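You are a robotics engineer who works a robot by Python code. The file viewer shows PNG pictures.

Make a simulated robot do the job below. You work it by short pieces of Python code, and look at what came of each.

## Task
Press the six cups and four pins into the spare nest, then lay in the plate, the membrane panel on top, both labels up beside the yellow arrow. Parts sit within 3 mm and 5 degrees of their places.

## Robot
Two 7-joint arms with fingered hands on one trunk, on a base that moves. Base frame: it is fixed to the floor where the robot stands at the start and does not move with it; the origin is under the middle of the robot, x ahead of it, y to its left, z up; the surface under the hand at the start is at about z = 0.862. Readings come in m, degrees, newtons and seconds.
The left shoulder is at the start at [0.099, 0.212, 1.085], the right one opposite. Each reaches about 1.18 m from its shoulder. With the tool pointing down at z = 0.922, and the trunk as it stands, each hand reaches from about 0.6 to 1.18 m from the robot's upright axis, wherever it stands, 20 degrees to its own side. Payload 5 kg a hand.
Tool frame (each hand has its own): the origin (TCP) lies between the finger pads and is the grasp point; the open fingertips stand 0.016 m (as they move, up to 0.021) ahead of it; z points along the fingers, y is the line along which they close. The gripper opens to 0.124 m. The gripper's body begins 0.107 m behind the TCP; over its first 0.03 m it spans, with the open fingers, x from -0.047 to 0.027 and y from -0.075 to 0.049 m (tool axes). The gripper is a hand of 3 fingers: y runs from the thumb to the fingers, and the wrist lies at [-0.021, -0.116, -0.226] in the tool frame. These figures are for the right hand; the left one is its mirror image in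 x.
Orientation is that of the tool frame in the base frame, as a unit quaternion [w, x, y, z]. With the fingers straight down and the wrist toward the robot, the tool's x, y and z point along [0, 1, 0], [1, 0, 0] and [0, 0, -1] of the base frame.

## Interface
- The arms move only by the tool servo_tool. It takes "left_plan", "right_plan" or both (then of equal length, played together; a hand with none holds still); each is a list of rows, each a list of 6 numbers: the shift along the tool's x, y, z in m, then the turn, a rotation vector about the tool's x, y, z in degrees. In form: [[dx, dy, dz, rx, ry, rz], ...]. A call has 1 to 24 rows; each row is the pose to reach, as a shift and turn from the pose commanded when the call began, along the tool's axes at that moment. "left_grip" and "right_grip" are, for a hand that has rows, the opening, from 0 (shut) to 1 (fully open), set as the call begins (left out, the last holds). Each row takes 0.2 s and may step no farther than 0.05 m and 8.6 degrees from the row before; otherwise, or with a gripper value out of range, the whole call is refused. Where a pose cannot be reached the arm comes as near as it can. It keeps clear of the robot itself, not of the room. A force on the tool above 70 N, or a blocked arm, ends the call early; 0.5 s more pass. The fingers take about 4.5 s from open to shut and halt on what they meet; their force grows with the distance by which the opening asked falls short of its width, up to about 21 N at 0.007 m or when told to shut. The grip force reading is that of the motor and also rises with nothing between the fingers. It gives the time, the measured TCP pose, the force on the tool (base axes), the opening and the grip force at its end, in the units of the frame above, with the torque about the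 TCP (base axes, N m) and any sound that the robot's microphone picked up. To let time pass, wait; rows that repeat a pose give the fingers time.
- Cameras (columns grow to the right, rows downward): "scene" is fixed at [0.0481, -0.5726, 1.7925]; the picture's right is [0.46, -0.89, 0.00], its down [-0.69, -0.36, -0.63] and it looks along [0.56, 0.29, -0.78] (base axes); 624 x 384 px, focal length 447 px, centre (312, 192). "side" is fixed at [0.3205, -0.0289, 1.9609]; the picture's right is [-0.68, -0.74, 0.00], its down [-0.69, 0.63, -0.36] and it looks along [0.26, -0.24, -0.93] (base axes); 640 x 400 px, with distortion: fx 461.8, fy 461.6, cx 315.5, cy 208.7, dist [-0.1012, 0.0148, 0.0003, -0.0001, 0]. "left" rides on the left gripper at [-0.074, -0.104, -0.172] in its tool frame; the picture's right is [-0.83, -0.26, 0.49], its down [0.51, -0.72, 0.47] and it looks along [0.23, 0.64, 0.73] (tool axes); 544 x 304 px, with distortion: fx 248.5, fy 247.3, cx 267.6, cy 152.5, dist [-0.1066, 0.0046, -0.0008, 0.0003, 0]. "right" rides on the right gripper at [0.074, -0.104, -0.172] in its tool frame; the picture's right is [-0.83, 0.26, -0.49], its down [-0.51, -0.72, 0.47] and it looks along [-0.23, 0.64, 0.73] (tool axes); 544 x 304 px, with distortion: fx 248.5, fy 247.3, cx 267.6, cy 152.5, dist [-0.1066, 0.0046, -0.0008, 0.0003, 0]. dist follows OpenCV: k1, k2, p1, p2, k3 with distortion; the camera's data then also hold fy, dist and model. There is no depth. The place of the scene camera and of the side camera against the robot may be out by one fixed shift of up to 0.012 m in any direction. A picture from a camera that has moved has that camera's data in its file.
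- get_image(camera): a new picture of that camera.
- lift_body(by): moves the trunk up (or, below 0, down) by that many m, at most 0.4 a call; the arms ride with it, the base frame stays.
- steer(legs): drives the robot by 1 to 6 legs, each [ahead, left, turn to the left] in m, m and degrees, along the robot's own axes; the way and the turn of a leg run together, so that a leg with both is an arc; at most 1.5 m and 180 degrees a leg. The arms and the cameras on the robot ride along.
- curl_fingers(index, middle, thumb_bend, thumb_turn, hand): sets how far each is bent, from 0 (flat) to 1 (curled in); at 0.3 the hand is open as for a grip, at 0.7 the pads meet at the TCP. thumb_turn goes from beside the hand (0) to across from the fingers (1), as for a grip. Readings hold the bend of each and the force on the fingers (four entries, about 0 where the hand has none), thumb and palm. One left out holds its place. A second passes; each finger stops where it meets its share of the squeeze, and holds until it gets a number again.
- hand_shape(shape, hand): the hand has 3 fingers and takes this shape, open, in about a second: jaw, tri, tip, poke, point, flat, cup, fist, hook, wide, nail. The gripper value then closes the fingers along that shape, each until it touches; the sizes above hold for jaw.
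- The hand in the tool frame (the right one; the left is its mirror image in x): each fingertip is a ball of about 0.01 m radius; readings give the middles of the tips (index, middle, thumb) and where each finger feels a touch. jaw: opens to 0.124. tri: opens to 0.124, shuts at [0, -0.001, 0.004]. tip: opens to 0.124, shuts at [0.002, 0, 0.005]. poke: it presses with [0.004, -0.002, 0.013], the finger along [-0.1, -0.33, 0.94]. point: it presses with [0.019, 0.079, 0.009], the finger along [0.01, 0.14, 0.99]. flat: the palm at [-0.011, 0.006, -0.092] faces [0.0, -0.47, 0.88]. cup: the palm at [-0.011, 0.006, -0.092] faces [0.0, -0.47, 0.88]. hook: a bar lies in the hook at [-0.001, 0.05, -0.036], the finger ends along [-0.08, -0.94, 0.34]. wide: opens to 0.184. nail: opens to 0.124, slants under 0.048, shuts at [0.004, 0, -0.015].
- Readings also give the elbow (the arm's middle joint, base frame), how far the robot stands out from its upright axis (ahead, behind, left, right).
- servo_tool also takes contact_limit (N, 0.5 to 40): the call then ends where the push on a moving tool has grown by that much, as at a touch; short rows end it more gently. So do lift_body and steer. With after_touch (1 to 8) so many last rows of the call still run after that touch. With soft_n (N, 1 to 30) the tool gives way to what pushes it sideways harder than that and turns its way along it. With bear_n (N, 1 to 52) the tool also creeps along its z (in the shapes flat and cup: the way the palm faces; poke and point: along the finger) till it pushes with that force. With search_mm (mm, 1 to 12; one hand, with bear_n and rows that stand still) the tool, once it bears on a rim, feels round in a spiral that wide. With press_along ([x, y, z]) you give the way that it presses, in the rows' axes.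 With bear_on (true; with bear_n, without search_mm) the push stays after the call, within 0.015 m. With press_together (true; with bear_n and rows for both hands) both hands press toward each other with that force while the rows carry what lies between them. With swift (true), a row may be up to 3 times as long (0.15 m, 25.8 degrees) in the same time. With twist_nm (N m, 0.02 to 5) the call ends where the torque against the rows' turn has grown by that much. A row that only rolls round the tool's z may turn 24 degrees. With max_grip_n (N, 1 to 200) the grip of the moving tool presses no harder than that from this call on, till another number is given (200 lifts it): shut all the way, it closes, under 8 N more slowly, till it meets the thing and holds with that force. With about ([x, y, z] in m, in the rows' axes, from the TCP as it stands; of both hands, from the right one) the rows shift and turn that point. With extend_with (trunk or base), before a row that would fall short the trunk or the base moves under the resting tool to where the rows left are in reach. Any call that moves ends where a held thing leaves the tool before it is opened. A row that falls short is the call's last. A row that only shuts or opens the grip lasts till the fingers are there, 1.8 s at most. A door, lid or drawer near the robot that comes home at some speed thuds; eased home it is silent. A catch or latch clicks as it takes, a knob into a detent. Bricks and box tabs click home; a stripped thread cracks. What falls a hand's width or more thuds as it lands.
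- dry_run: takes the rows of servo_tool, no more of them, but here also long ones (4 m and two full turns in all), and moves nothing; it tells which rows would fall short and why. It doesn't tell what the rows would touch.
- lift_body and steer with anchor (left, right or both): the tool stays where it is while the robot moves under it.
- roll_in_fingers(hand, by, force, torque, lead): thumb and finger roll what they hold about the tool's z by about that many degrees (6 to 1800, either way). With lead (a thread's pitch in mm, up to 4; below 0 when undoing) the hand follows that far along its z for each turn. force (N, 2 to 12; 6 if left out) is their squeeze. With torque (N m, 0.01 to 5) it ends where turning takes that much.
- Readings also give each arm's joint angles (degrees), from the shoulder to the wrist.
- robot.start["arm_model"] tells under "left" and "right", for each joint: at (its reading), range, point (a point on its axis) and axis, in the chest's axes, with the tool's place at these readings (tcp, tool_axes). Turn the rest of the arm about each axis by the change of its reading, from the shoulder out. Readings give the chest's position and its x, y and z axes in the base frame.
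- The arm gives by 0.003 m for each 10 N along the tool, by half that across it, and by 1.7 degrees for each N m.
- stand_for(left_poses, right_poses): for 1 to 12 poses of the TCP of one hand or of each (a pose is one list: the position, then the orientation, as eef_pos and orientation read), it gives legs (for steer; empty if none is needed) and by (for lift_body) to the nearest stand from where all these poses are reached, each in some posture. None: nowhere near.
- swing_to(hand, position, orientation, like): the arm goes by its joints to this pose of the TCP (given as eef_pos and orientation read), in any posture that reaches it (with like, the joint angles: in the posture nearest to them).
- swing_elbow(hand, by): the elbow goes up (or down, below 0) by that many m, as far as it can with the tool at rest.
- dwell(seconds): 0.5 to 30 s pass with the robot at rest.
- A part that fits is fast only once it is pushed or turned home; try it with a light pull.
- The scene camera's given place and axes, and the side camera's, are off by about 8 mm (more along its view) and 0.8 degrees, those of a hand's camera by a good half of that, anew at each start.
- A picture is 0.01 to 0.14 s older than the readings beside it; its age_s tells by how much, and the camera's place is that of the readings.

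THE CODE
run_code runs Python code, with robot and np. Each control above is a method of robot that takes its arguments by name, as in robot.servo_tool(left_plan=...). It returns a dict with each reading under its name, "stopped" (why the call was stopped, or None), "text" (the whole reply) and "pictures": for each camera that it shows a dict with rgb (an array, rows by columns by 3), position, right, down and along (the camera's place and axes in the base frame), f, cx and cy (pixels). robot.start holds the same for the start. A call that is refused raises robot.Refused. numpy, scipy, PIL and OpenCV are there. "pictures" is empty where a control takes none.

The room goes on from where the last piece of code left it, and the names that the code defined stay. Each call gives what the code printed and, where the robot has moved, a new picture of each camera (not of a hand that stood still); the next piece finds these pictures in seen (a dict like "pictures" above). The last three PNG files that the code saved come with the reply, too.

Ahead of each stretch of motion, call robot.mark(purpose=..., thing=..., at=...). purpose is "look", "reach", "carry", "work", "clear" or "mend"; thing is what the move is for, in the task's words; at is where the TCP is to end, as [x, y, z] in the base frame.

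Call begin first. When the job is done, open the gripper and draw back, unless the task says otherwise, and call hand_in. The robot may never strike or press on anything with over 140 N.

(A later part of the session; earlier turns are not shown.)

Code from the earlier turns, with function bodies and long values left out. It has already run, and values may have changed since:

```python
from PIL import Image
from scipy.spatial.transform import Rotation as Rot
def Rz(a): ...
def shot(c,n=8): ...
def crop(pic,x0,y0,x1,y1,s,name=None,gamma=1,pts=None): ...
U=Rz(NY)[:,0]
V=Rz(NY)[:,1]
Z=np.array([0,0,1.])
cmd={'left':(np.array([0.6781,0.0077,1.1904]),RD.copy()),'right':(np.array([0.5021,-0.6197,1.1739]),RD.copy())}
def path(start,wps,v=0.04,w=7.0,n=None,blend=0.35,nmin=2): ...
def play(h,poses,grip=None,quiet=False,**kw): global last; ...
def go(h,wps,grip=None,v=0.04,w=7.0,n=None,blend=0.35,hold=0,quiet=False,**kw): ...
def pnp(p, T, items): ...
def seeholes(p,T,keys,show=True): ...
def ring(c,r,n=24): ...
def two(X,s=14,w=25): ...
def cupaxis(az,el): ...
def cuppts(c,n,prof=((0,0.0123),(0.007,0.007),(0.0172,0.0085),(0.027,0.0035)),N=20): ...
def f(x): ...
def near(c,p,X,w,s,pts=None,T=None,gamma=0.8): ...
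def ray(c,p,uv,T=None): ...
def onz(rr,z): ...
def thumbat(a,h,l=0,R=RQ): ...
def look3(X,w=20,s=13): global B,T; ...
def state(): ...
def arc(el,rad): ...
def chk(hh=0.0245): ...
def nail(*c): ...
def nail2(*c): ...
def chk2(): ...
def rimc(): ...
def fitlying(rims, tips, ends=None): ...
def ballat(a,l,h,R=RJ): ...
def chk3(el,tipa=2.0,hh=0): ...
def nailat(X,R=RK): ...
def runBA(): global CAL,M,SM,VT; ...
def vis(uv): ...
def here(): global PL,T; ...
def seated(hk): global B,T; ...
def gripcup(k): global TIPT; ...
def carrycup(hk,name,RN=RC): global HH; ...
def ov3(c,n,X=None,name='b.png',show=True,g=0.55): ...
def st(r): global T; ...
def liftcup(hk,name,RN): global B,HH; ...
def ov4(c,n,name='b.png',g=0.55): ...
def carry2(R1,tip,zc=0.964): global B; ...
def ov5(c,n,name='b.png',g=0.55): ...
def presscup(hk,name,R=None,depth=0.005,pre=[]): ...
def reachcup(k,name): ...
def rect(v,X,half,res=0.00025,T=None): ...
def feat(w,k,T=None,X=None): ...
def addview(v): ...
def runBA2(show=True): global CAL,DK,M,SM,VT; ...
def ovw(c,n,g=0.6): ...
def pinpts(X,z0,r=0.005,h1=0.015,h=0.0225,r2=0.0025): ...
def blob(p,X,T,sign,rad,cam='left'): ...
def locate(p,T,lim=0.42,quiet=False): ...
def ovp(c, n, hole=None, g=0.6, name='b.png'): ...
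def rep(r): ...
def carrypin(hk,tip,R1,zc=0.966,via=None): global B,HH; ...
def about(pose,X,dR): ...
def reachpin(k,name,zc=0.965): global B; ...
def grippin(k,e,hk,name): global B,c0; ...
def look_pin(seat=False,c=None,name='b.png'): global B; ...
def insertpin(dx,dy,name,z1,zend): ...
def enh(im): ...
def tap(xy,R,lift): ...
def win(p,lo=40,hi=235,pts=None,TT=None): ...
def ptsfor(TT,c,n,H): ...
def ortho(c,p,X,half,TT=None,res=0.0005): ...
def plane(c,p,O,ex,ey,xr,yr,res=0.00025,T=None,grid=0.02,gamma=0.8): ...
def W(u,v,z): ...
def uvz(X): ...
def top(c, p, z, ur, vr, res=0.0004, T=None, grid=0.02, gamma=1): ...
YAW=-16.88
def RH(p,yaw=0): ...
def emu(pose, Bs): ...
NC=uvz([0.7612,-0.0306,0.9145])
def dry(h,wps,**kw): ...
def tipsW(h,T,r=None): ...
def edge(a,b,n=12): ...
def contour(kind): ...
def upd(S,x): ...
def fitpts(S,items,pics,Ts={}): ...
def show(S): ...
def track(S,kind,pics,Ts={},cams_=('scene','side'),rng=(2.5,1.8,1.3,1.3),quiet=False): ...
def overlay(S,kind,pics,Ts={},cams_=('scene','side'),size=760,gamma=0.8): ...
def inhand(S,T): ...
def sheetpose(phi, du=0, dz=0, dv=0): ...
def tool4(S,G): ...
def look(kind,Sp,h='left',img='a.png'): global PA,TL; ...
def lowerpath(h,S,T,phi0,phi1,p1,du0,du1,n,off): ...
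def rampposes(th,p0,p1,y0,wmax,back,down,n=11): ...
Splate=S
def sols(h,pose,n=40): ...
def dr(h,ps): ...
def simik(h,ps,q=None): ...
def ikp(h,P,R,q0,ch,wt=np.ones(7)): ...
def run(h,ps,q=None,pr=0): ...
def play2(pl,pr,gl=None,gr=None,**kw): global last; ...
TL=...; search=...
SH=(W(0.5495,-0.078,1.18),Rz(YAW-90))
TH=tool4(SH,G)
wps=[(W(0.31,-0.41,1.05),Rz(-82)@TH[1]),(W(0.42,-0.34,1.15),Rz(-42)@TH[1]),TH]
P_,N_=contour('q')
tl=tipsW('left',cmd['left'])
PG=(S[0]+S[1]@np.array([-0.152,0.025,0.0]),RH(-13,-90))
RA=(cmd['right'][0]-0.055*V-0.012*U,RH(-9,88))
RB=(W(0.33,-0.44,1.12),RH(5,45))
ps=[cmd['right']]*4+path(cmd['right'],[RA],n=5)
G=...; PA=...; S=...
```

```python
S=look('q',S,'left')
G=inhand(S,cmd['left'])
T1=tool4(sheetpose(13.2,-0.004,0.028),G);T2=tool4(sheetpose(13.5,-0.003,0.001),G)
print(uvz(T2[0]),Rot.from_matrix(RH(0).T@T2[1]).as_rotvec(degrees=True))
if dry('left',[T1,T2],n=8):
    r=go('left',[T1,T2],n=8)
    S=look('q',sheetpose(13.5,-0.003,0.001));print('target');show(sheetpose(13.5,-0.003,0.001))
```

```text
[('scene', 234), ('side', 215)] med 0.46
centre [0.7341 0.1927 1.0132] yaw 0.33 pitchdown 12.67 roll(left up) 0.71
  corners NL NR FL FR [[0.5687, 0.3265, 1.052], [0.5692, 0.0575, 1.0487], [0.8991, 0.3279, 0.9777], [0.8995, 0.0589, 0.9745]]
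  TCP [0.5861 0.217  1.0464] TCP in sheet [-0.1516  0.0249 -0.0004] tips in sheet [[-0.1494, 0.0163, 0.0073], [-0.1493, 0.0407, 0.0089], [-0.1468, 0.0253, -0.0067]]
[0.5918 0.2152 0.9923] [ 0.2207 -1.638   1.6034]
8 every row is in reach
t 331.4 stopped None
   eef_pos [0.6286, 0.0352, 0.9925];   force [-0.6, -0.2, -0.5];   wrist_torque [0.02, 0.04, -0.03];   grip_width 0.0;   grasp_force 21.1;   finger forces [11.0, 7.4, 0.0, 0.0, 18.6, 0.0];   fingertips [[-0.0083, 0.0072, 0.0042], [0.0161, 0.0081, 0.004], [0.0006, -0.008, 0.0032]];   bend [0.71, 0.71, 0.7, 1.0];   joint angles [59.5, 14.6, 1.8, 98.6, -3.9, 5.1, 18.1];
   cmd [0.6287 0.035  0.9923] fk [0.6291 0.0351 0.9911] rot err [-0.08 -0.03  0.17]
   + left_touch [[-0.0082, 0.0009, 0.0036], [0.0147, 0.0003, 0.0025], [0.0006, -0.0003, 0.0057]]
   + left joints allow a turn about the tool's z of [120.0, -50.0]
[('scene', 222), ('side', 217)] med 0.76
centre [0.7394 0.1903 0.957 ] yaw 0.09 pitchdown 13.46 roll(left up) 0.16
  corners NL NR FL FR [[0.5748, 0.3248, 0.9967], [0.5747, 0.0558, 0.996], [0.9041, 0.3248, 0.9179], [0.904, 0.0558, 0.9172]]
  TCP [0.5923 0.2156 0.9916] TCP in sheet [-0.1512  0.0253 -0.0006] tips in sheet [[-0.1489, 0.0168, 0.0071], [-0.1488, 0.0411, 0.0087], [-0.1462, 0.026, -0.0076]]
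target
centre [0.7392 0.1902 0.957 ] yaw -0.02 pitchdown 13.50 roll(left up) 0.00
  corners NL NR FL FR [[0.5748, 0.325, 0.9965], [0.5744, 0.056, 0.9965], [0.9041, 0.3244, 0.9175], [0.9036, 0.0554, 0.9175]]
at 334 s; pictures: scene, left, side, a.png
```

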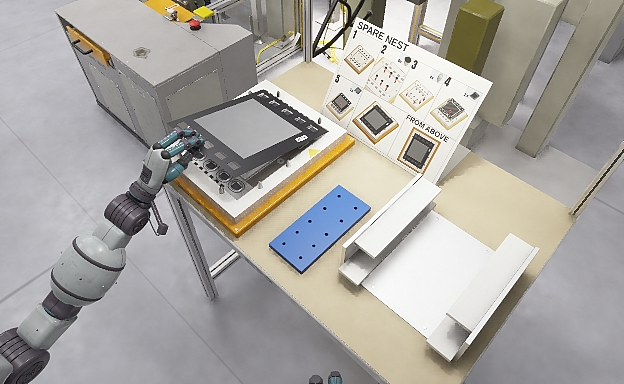

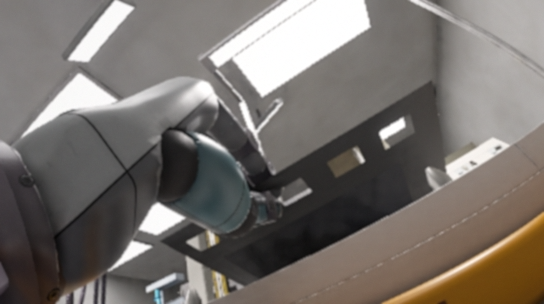

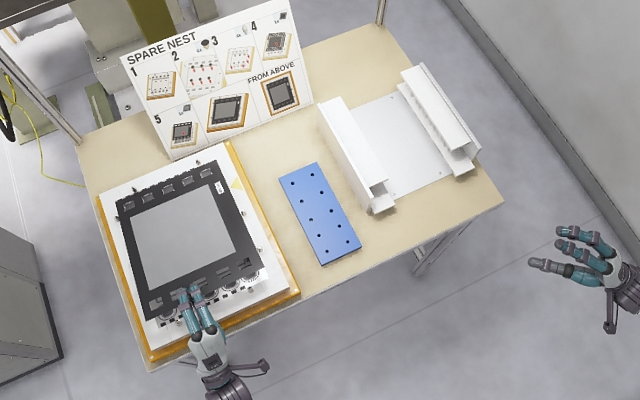

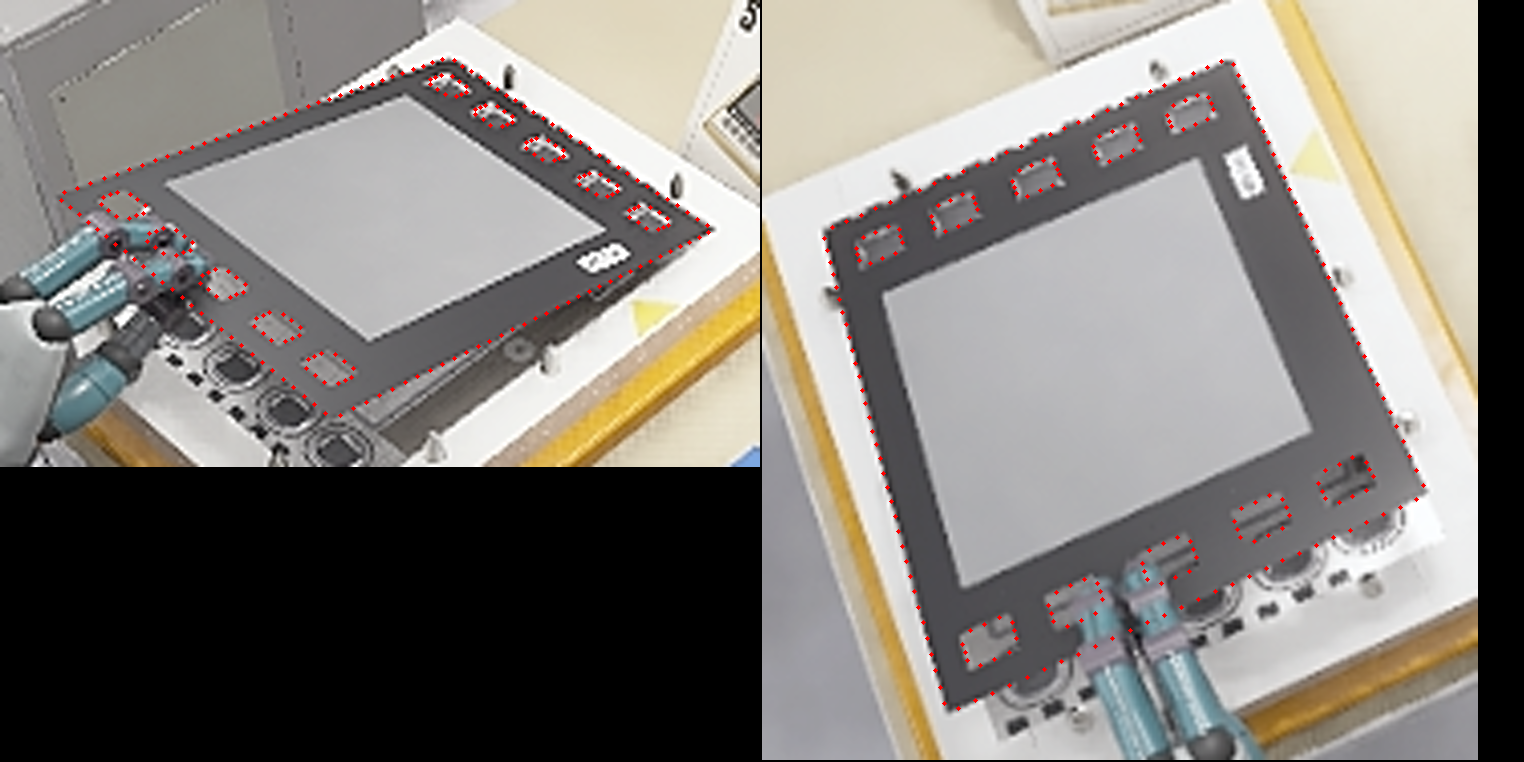

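```python
ps=lowerpath('left',S,TL,13.6,5,28,-0.003,0.0,9,np.array([0.0,0,0]))
if dr('left',ps):
    r=play('left',ps);S=look('q',sheetpose(5));print('target');show(sheetpose(5));print(uvz(tipsW('left',TL)))
```

```text
left 9 every row is in reach
t 338.1 stopped None
   eef_pos [0.6243, 0.0367, 0.9476];   force [-0.2, -0.2, 1.9];   wrist_torque [-0.03, -0.49, 0.08];   grip_width 0.0;   grasp_force 20.5;   finger forces [13.5, 12.2, 0.0, 0.0, 24.2, 0.1];   fingertips [[-0.0087, 0.0066, 0.0043], [0.0146, 0.0077, 0.005], [0.0001, -0.0098, 0.0039]];   bend [0.71, 0.7, 0.7, 1.0];   joint angles [60.7, 23.3, -4.2, 107.4, 3.3, -30.7, 20.7];
   cmd [0.6248 0.0367 0.9462] fk [0.624  0.0365 0.9462] rot err [-0.11 -0.98 -0.08]
   + left_touch [[-0.0083, 0.0008, 0.0058], [0.0183, 0.0036, 0.012], [0.0003, -0.0063, -0.0086]]
   + left joints allow a turn about the tool's z of [50.0, -220.0]
[('scene', 201), ('side', 219)] med 0.42
centre [0.7378 0.1906 0.9314] yaw 0.15 pitchdown 4.90 roll(left up) 0.14
  corners NL NR FL FR [[0.569, 0.3249, 0.9462], [0.5693, 0.0559, 0.9456], [0.9064, 0.3253, 0.9173], [0.9066, 0.0563, 0.9167]]
  TCP [0.5868 0.2157 0.9465] TCP in sheet [-0.1517  0.0253  0.0021] tips in sheet [[-0.1452, 0.0166, 0.0066], [-0.1441, 0.0399, 0.0073], [-0.1518, 0.0254, -0.0085]]
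target
centre [0.7382 0.1902 0.9313] yaw -0.02 pitchdown 5.00 roll(left up) 0.00
  corners NL NR FL FR [[0.5698, 0.325, 0.946], [0.5693, 0.056, 0.946], [0.9071, 0.3244, 0.9165], [0.9066, 0.0554, 0.9165]]
[[0.5937 0.207  0.9504]
 [0.5948 0.2303 0.9511]
 [0.5859 0.2158 0.936 ]]
at 341 s; pictures: scene, left, side, a.png
```

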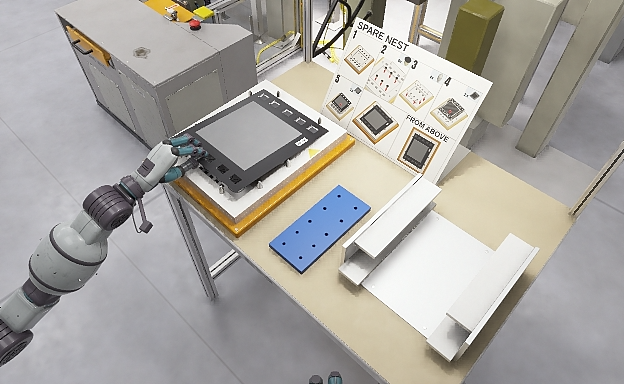

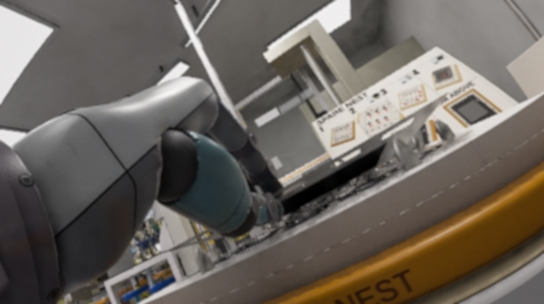

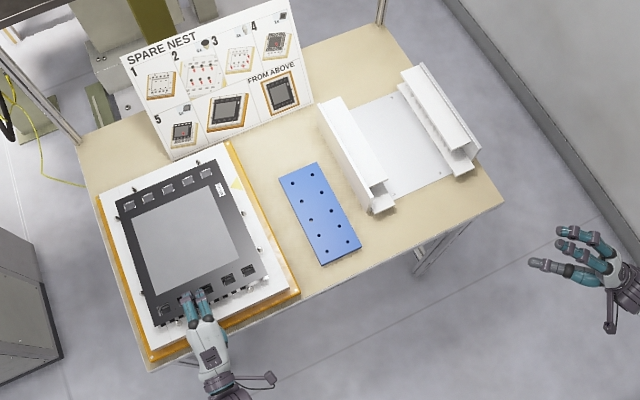

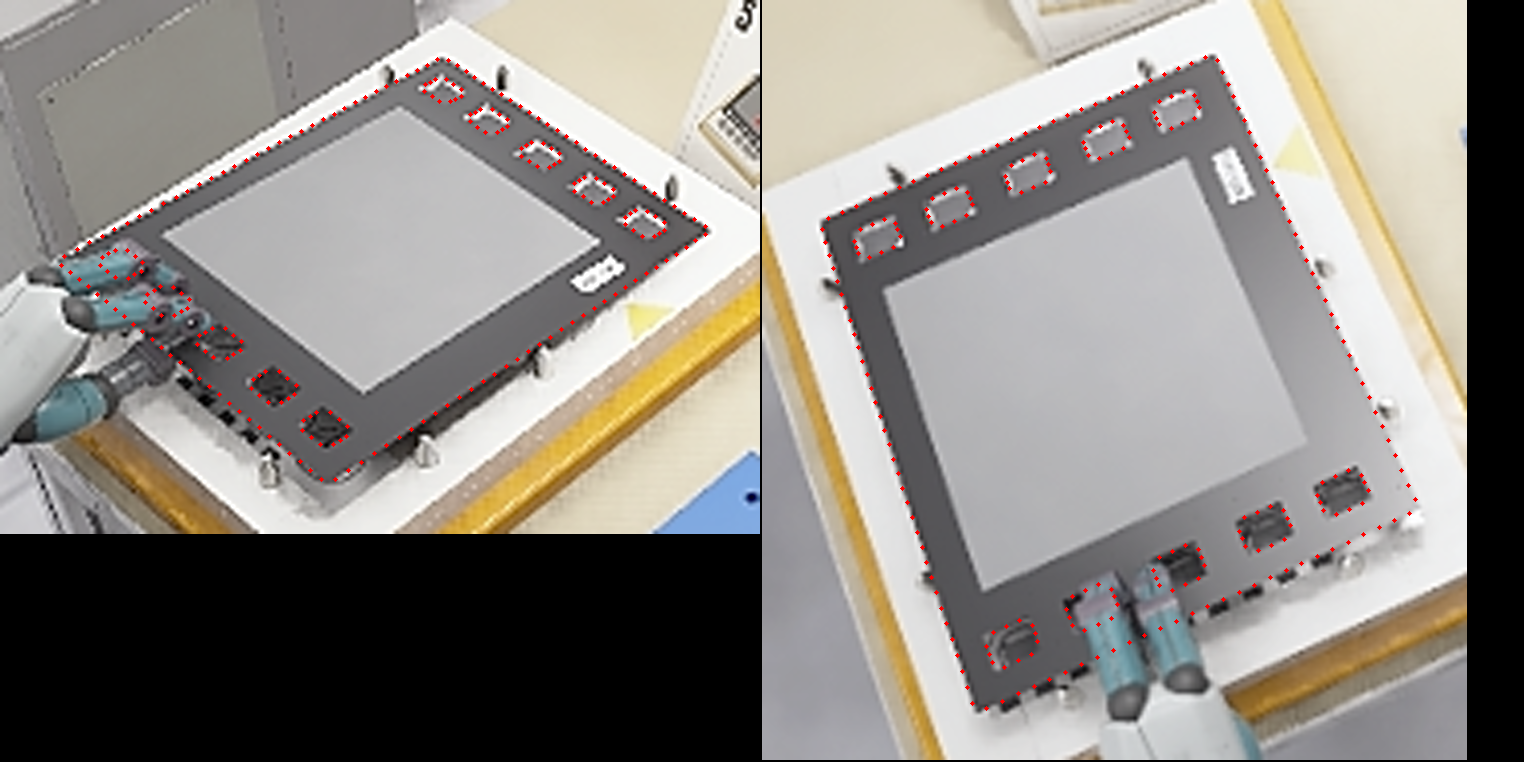

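```python
th0=cmd['left'][0]+cmd['left'][1]@np.array([0,-0.0105,0.0035]);print(uvz(th0))
ps=rampposes(th0,28,60,-0.0105,0.051,0.011,0.002,n=12)
if dr('left',ps):
    robot.mark(purpose='clear',thing='membrane panel',at=[float(x) for x in W(0.40,0.22,1.10)])
    r=play('left',ps,grip=0.4);S=look('q',sheetpose(5.2,0.001));print(uvz(tipsW('left',TL)))
```

```text
[0.5857 0.2157 0.9353]
left 12 every row is in reach
t 345.8 stopped None
   eef_pos [0.6395, 0.0329, 0.9551];   force [0.4, 0.1, -0.5];   wrist_torque [-0.01, -0.01, -0.02];   grip_width 0.0466;   grasp_force 0.0;   finger forces [0.0, 0.0, 0.0, 0.0, 0.1, 0.0];   fingertips [[-0.0093, 0.0341, 0.0052], [0.0168, 0.0343, 0.0057], [0.0, -0.0367, 0.0039]];   bend [0.54, 0.54, 0.55, 1.0];   joint angles [79.6, 29.2, -12.8, 100.8, 21.4, -70.6, 17.5];
   cmd [0.6403 0.032  0.9541] fk [0.6395 0.0318 0.9535] rot err [-0.14 -0.06  0.09]
   + left joints allow a turn about the tool's z of [200.0, -210.0]
[('scene', 204), ('side', 211)] med 0.47
centre [0.7396 0.1902 0.9335] yaw 0.10 pitchdown 5.63 roll(left up) 0.19
  corners NL NR FL FR [[0.5711, 0.3246, 0.9505], [0.5711, 0.0556, 0.9497], [0.9081, 0.3247, 0.9173], [0.9081, 0.0557, 0.9164]]
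  TCP [0.6029 0.2155 0.954 ] TCP in sheet [-0.1381  0.0254  0.007 ] tips in sheet [[-0.1073, 0.0162, 0.0227], [-0.1069, 0.0423, 0.0223], [-0.1656, 0.0253, -0.0176]]
[[0.635  0.2063 0.9666]
 [0.6354 0.2324 0.9663]
 [0.5731 0.2155 0.9323]]
at 348 s; pictures: scene, left, side, a.png
```

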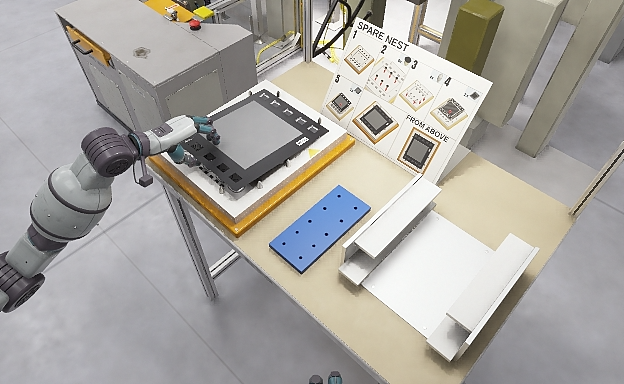

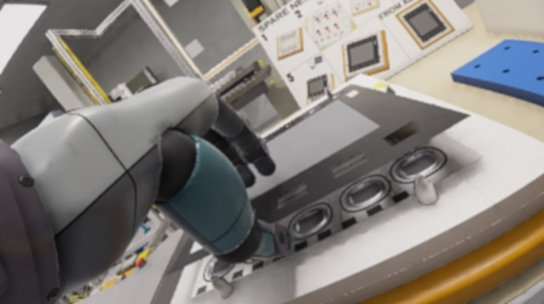

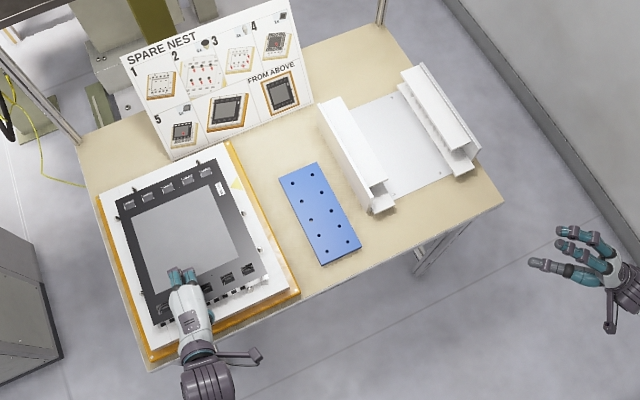

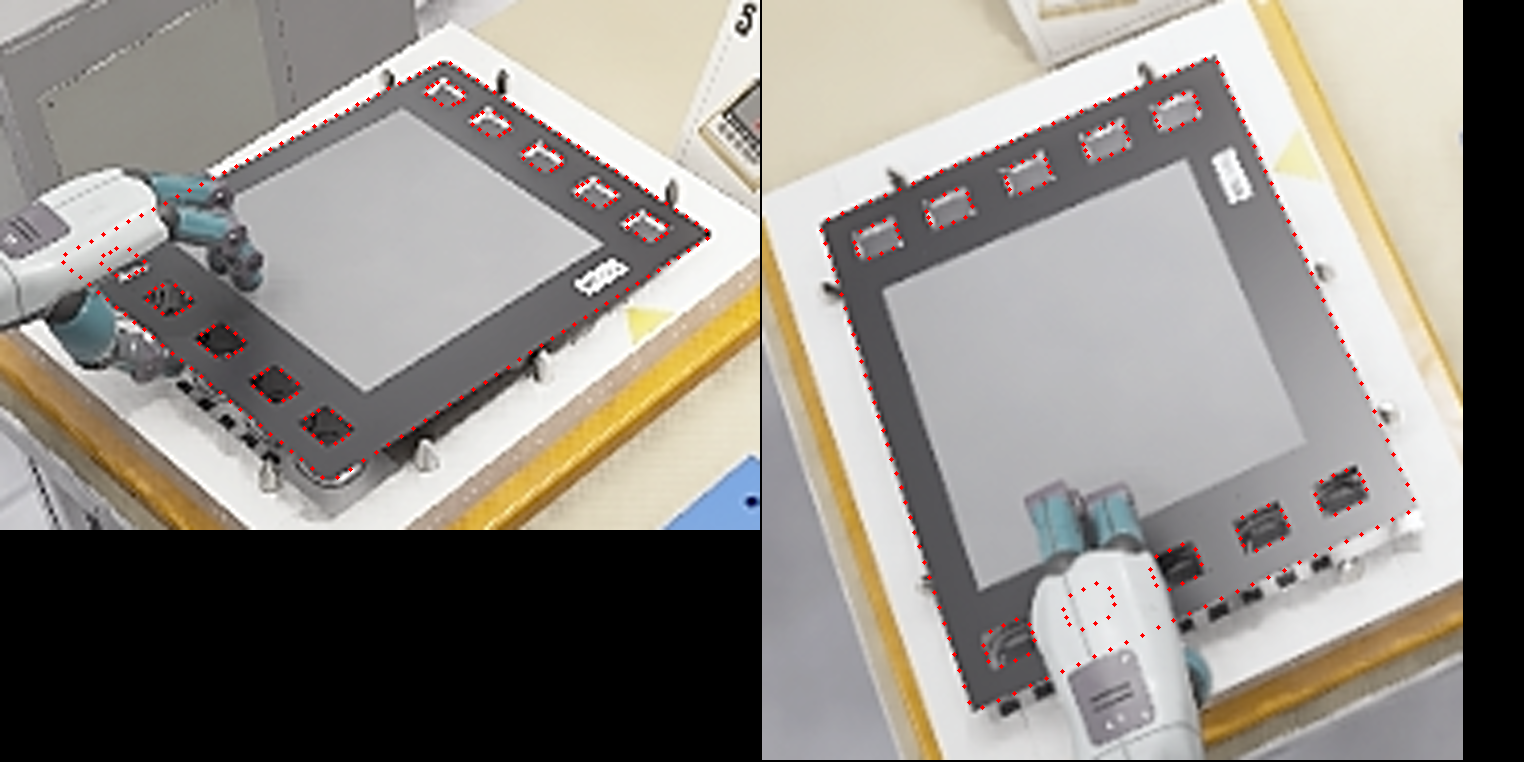

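```python
P,R=cmd['left']
r=go('left',[(P-0.026*U-0.003*Z,R)],n=10)
S=look('q',sheetpose(0,0.001));print(uvz(tipsW('left',TL)));print('target');show(sheetpose(0))
crop(PA['left'],150,50,544,304,3.5,'b.png',gamma=0.8)
```

```text
t 352.6 stopped None
   eef_pos [0.6149, 0.041, 0.9505];   force [-0.7, -0.3, -0.2];   wrist_torque [0.0, 0.03, -0.01];   grip_width 0.0466;   grasp_force 0.0;   finger forces [0.0, 0.0, 0.0, 0.0, 0.0, 0.0];   fingertips [[-0.0093, 0.0341, 0.0052], [0.0168, 0.0343, 0.0057], [0.0, -0.0367, 0.0039]];   bend [0.54, 0.54, 0.55, 1.0];   joint angles [77.0, 30.3, -11.7, 105.2, 21.6, -72.3, 18.5];
   cmd [0.6154 0.0395 0.9511] fk [0.6143 0.0393 0.9505] rot err [-0.14 -0.06  0.09]
   + left joints allow a turn about the tool's z of [210.0, -220.0]
[('scene', 225), ('side', 220)] med 0.41
centre [0.7387 0.1903 0.9174] yaw 0.00 pitchdown -0.00 roll(left up) 0.03
  corners NL NR FL FR [[0.5696, 0.325, 0.9174], [0.5692, 0.0561, 0.9173], [0.9082, 0.3246, 0.9174], [0.9078, 0.0556, 0.9173]]
  TCP [0.5769 0.2162 0.9512] TCP in sheet [-0.1618  0.0257  0.0339] tips in sheet [[-0.1297, 0.0165, 0.0465], [-0.1293, 0.0426, 0.0461], [-0.1916, 0.0256, 0.0121]]
[[0.6091 0.207  0.9638]
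 [0.6095 0.2331 0.9635]
 [0.5471 0.2162 0.9294]]
target
centre [0.7376 0.1902 0.9165] yaw -0.02 pitchdown 0.00 roll(left up) 0.00
  corners NL NR FL FR [[0.5685, 0.325, 0.9165], [0.568, 0.056, 0.9165], [0.9071, 0.3244, 0.9165], [0.9066, 0.0554, 0.9165]]
at 355 s; pictures: scene, left, side, a.png, b.png
```

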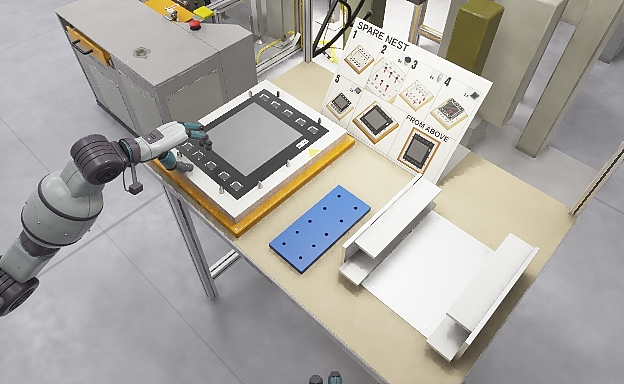

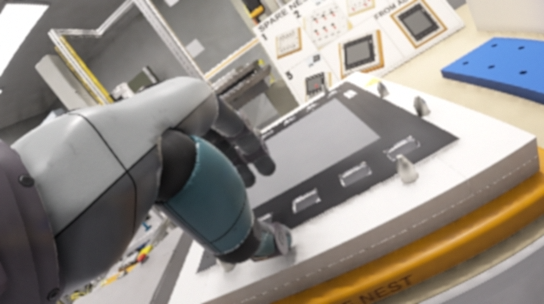

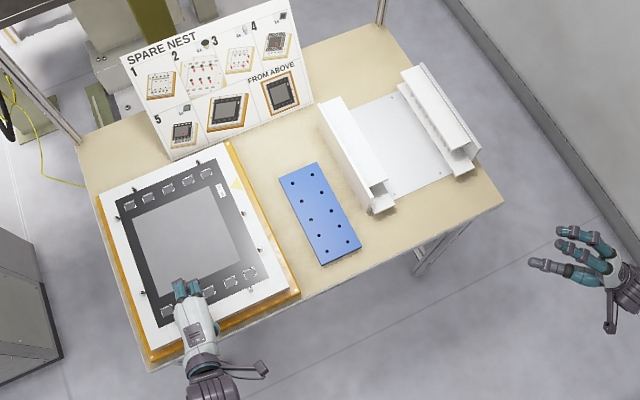

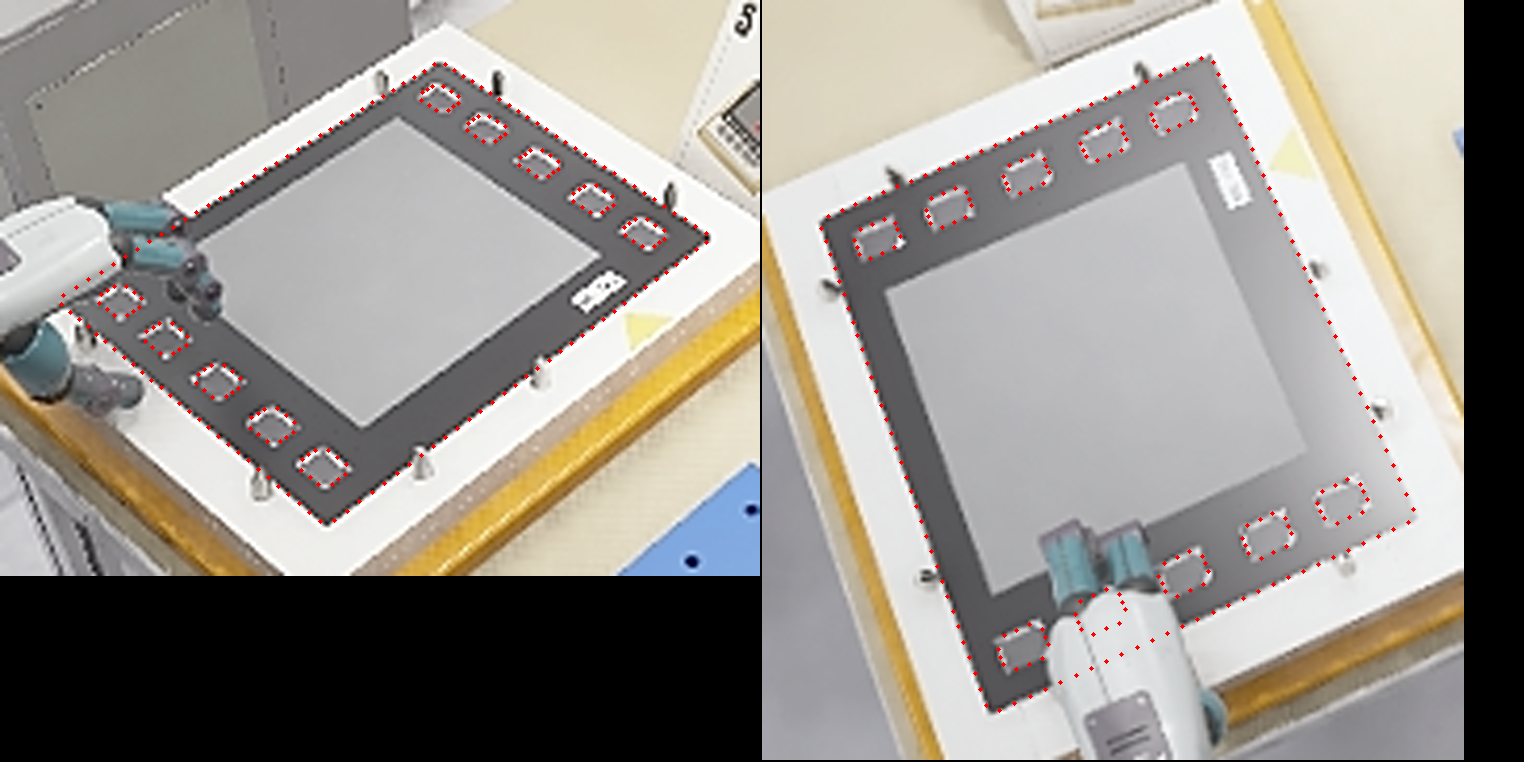

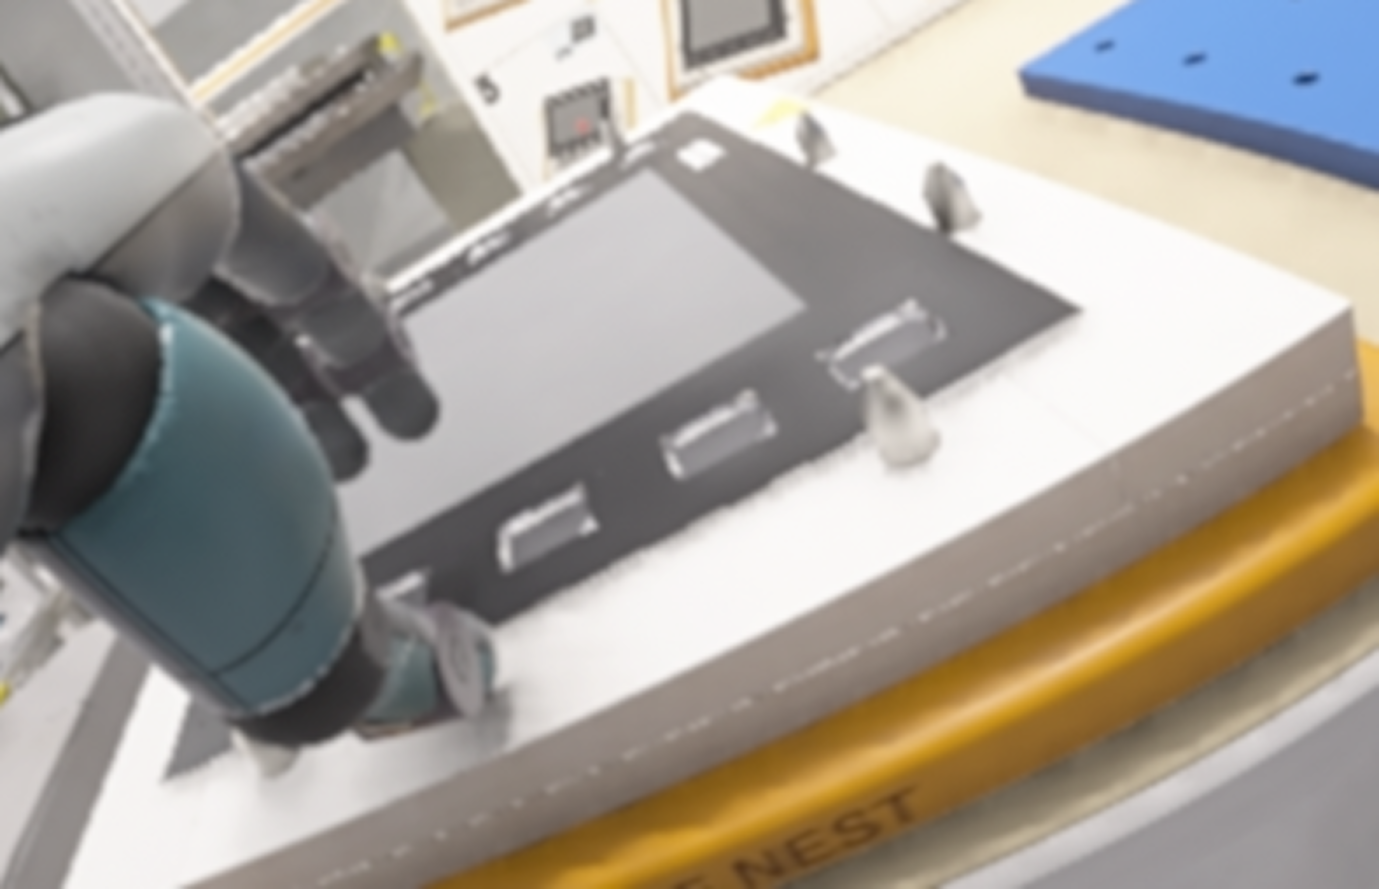

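```python
P,R=cmd['left'];wps=[(P+0.05*Z-0.025*U,R),(W(0.38,0.25,1.08),RH(55))]
robot.mark(purpose='clear',thing='membrane panel',at=[float(x) for x in wps[-1][0]])
if dry('left',wps,n=10):
    r=go('left',wps,n=10,grip=1.0,blend=0.8)
    S=look('q',S)
    crop(PA['side'],85,0,340,380,3,'b.png',gamma=1.3)
    Image.fromarray(np.hstack([top(c,PA[c],0.9160,(NC[0]-.22,NC[0]+.22),(NC[1]-.2,NC[1]+.2),gamma=1.6,grid=0,res=0.00055) for c in('side','scene')])).save('c.png')
```

```text
10 every row is in reach
t 357.8 stopped None
   eef_pos [0.4362, 0.1295, 1.0795];   force [0.2, 0.1, -0.8];   wrist_torque [-0.02, -0.01, 0.0];   grip_width 0.1172;   grasp_force 0.1;   finger forces [0.0, 0.0, 0.1, 0.1, 0.1, 0.0];   fingertips [[-0.0078, 0.0697, 0.0038], [0.0154, 0.0721, 0.0051], [0.0005, -0.0726, 0.0025]];   bend [0.3, 0.3, 0.34, 0.97];   joint angles [72.8, 40.7, 3.1, 132.1, 34.2, -90.2, 24.0];
   cmd [0.436  0.1295 1.08  ] fk [0.4358 0.1283 1.0789] rot err [ 0.09  0.03 -0.15]
   + left joints allow a turn about the tool's z of [230.0, -40.0]
[('scene', 232), ('side', 235)] med 0.41
centre [0.7388 0.1904 0.9172] yaw -0.01 pitchdown -0.02 roll(left up) -0.01
  corners NL NR FL FR [[0.5697, 0.3251, 0.9172], [0.5692, 0.0561, 0.9172], [0.9083, 0.3246, 0.9173], [0.9078, 0.0556, 0.9173]]
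  TCP [0.3803 0.2494 1.0791] TCP in sheet [-0.3585  0.0584  0.162 ] tips in sheet [[-0.2992, 0.0505, 0.1989], [-0.2965, 0.0737, 0.1992], [-0.4166, 0.0591, 0.1184]]
at 360 s; pictures: scene, left, side, a.png, b.png, c.png
```

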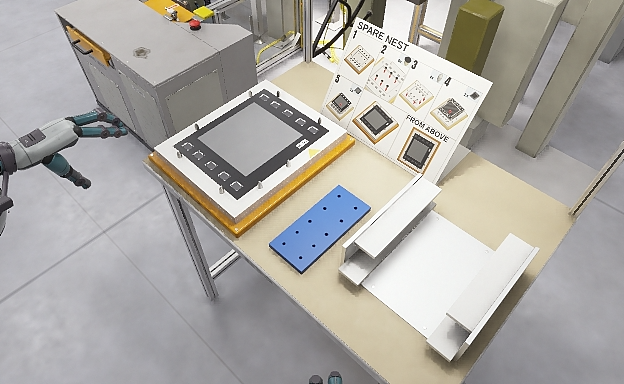

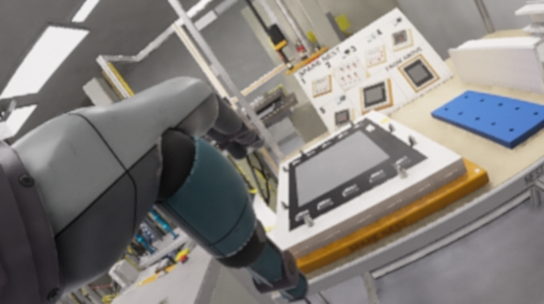

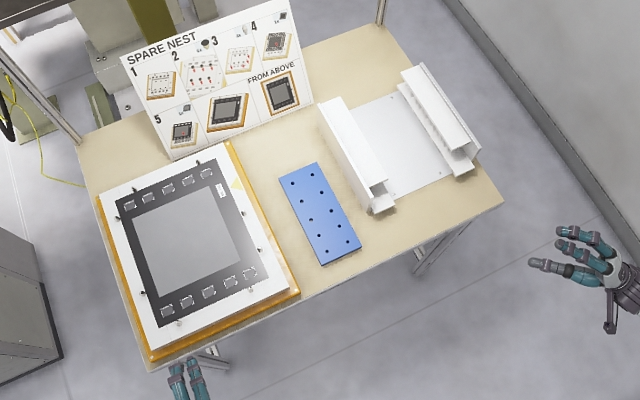

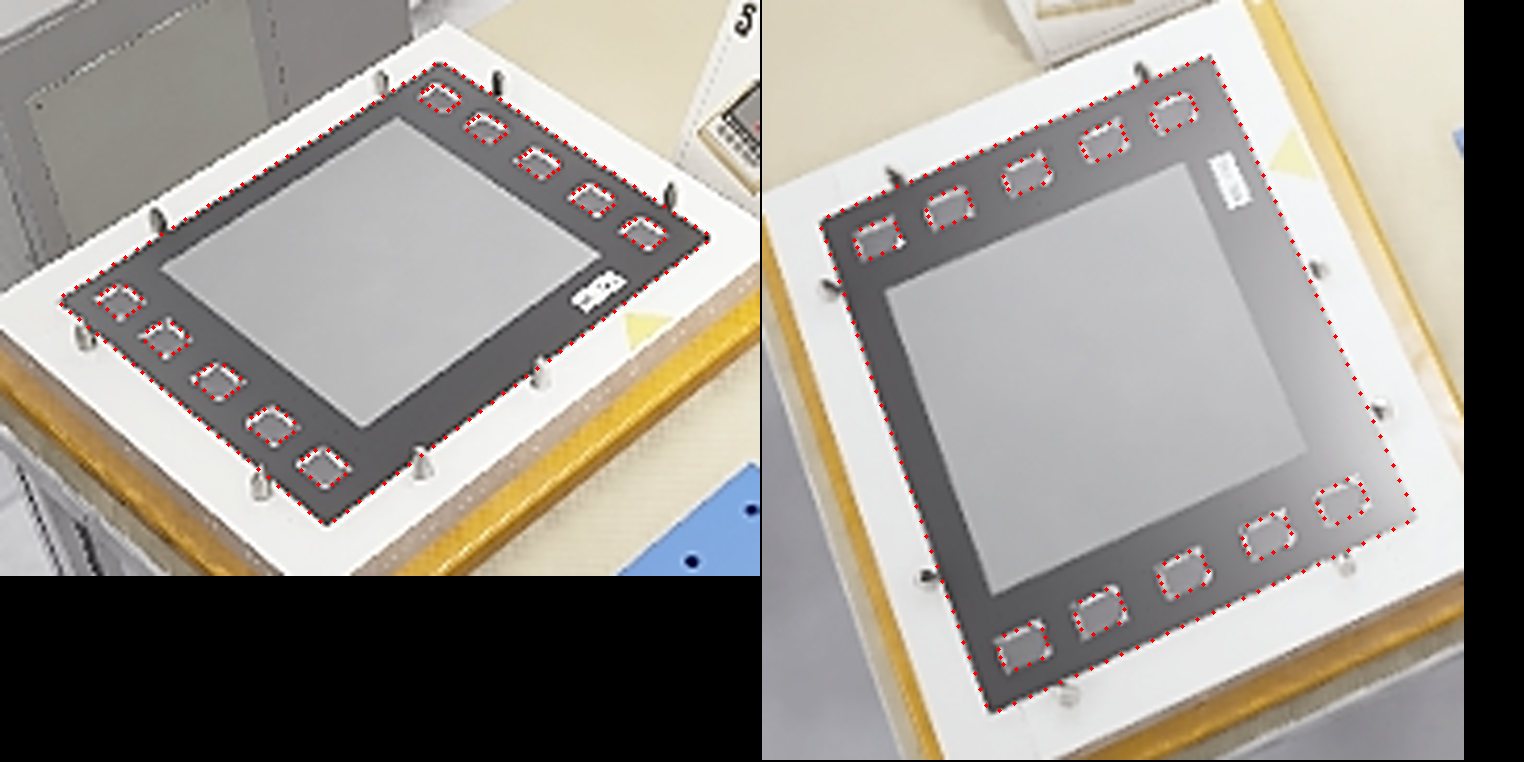

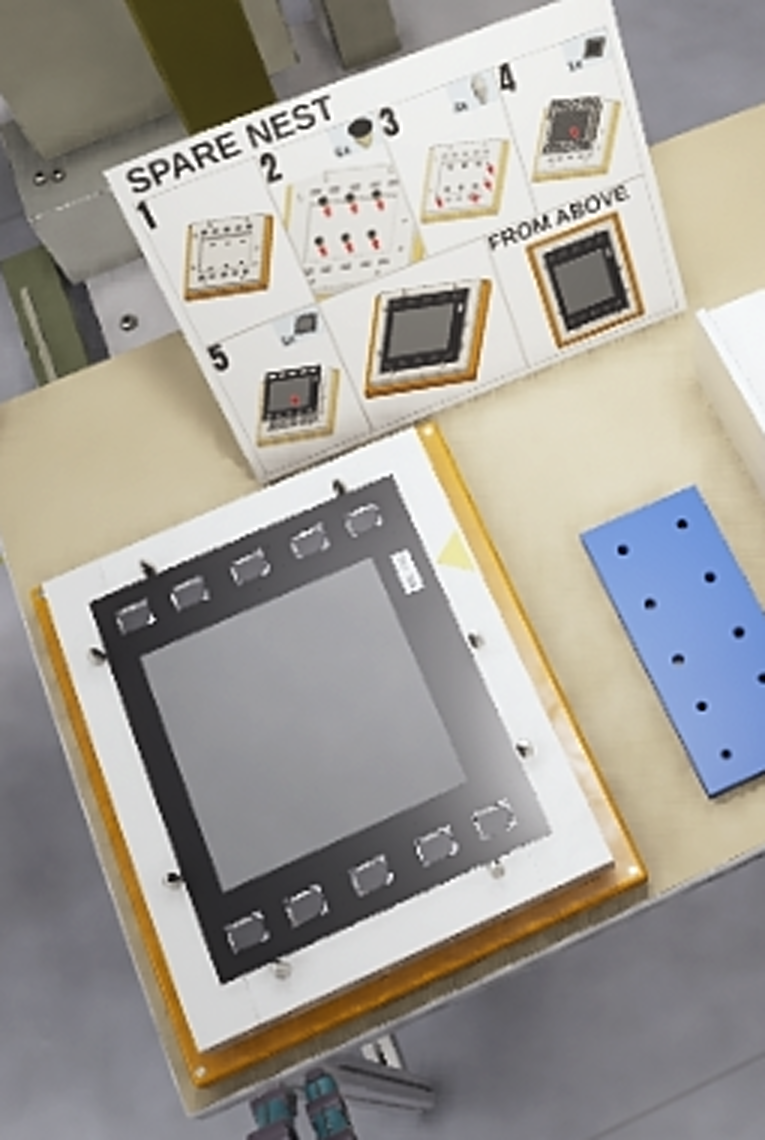

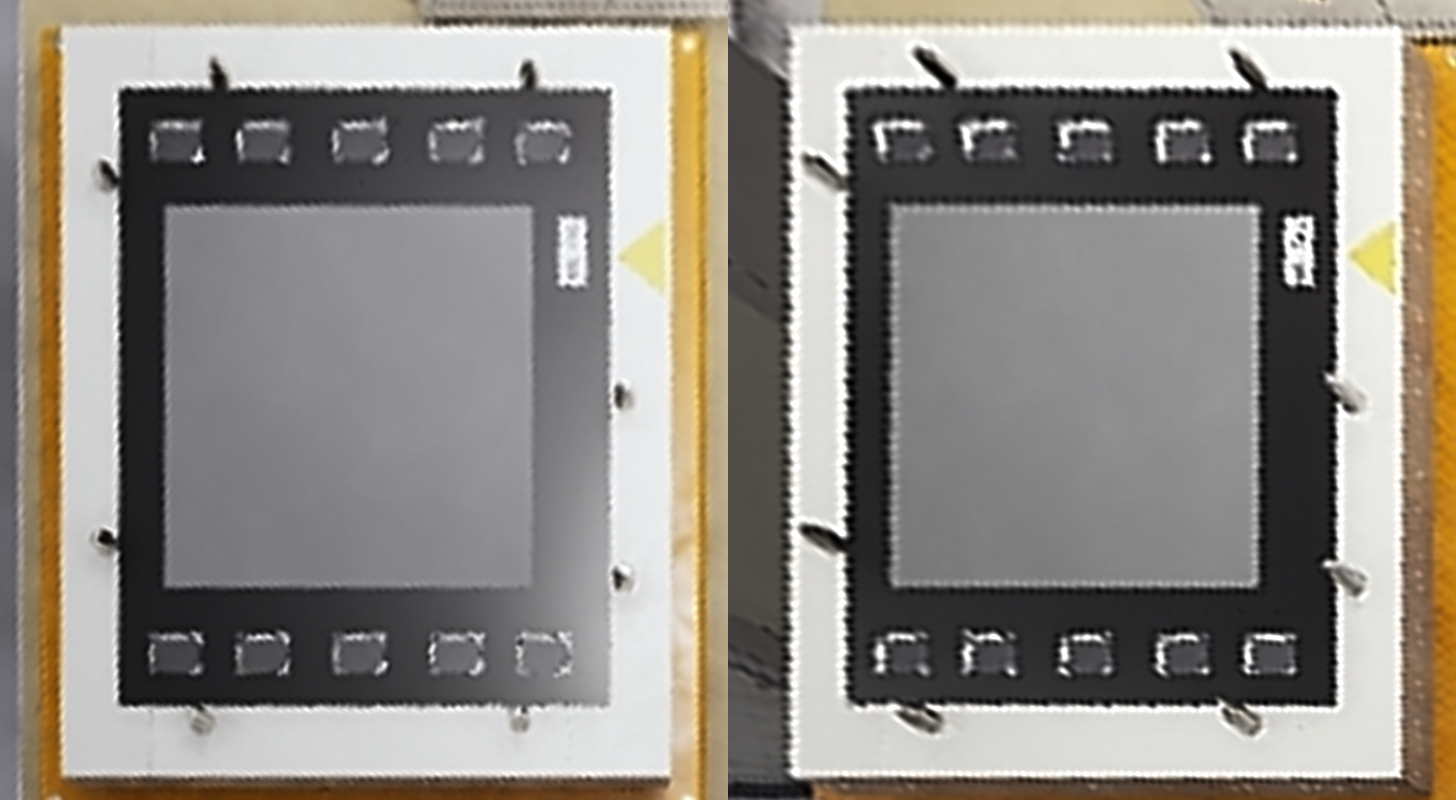

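```python
Pprev=PA
S=look('q',S)
d=[np.abs(PA[c]['f32']/PA[c]['f32'].mean()-Pprev[c]['f32']/Pprev[c]['f32'].mean()).mean(2)*PA[c]['f32'].mean() for c in('scene','side')]
print([x.max() for x in d])
Image.fromarray(np.hstack([np.clip(x[:384]*12,0,255).astype(np.uint8) for x in d])).save('a.png')
for n,s in(('plate',Splate),('panel',S)): print(n,'offset mm',(uvz(s[0]-sheetpose(0)[0])[:2]*1000).round(1),'height over nest mm',round((s[0][2]-0.9145)*1000,1))
```

```text
[('scene', 232), ('side', 235)] med 0.41
centre [0.7388 0.1904 0.9172] yaw -0.01 pitchdown -0.02 roll(left up) -0.01
  corners NL NR FL FR [[0.5697, 0.3251, 0.9171], [0.5692, 0.0561, 0.9172], [0.9083, 0.3246, 0.9173], [0.9078, 0.0556, 0.9173]]
  TCP [0.3803 0.2494 1.0791] TCP in sheet [-0.3585  0.0584  0.162 ] tips in sheet [[-0.2992, 0.0505, 0.1989], [-0.2965, 0.0737, 0.1992], [-0.4166, 0.0591, 0.1184]]
[np.float32(47.74896), np.float32(44.291634)]
plate offset mm [1.3 1.3] height over nest mm 0.5
panel offset mm [1.2 0.1] height over nest mm 2.7
at 365 s; pictures: a.png
```

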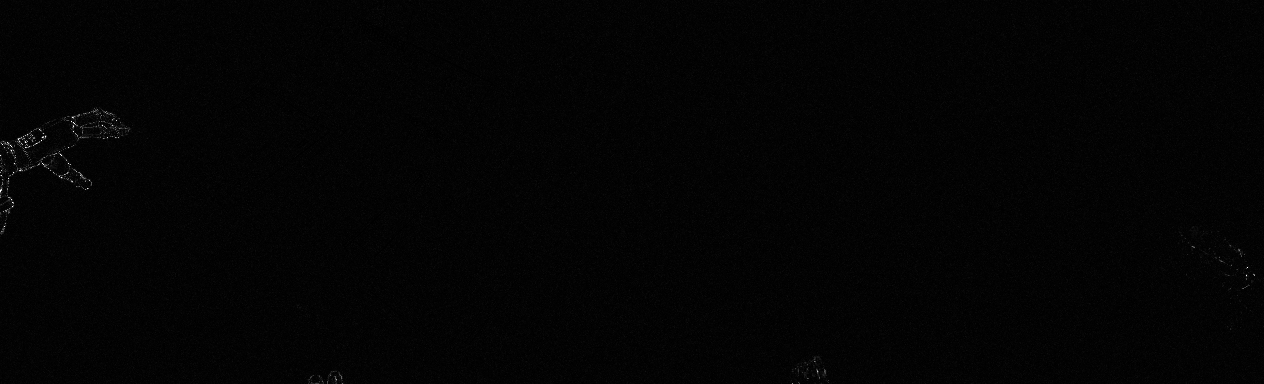

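Request:
hand_in()

```text
Handed in.
```

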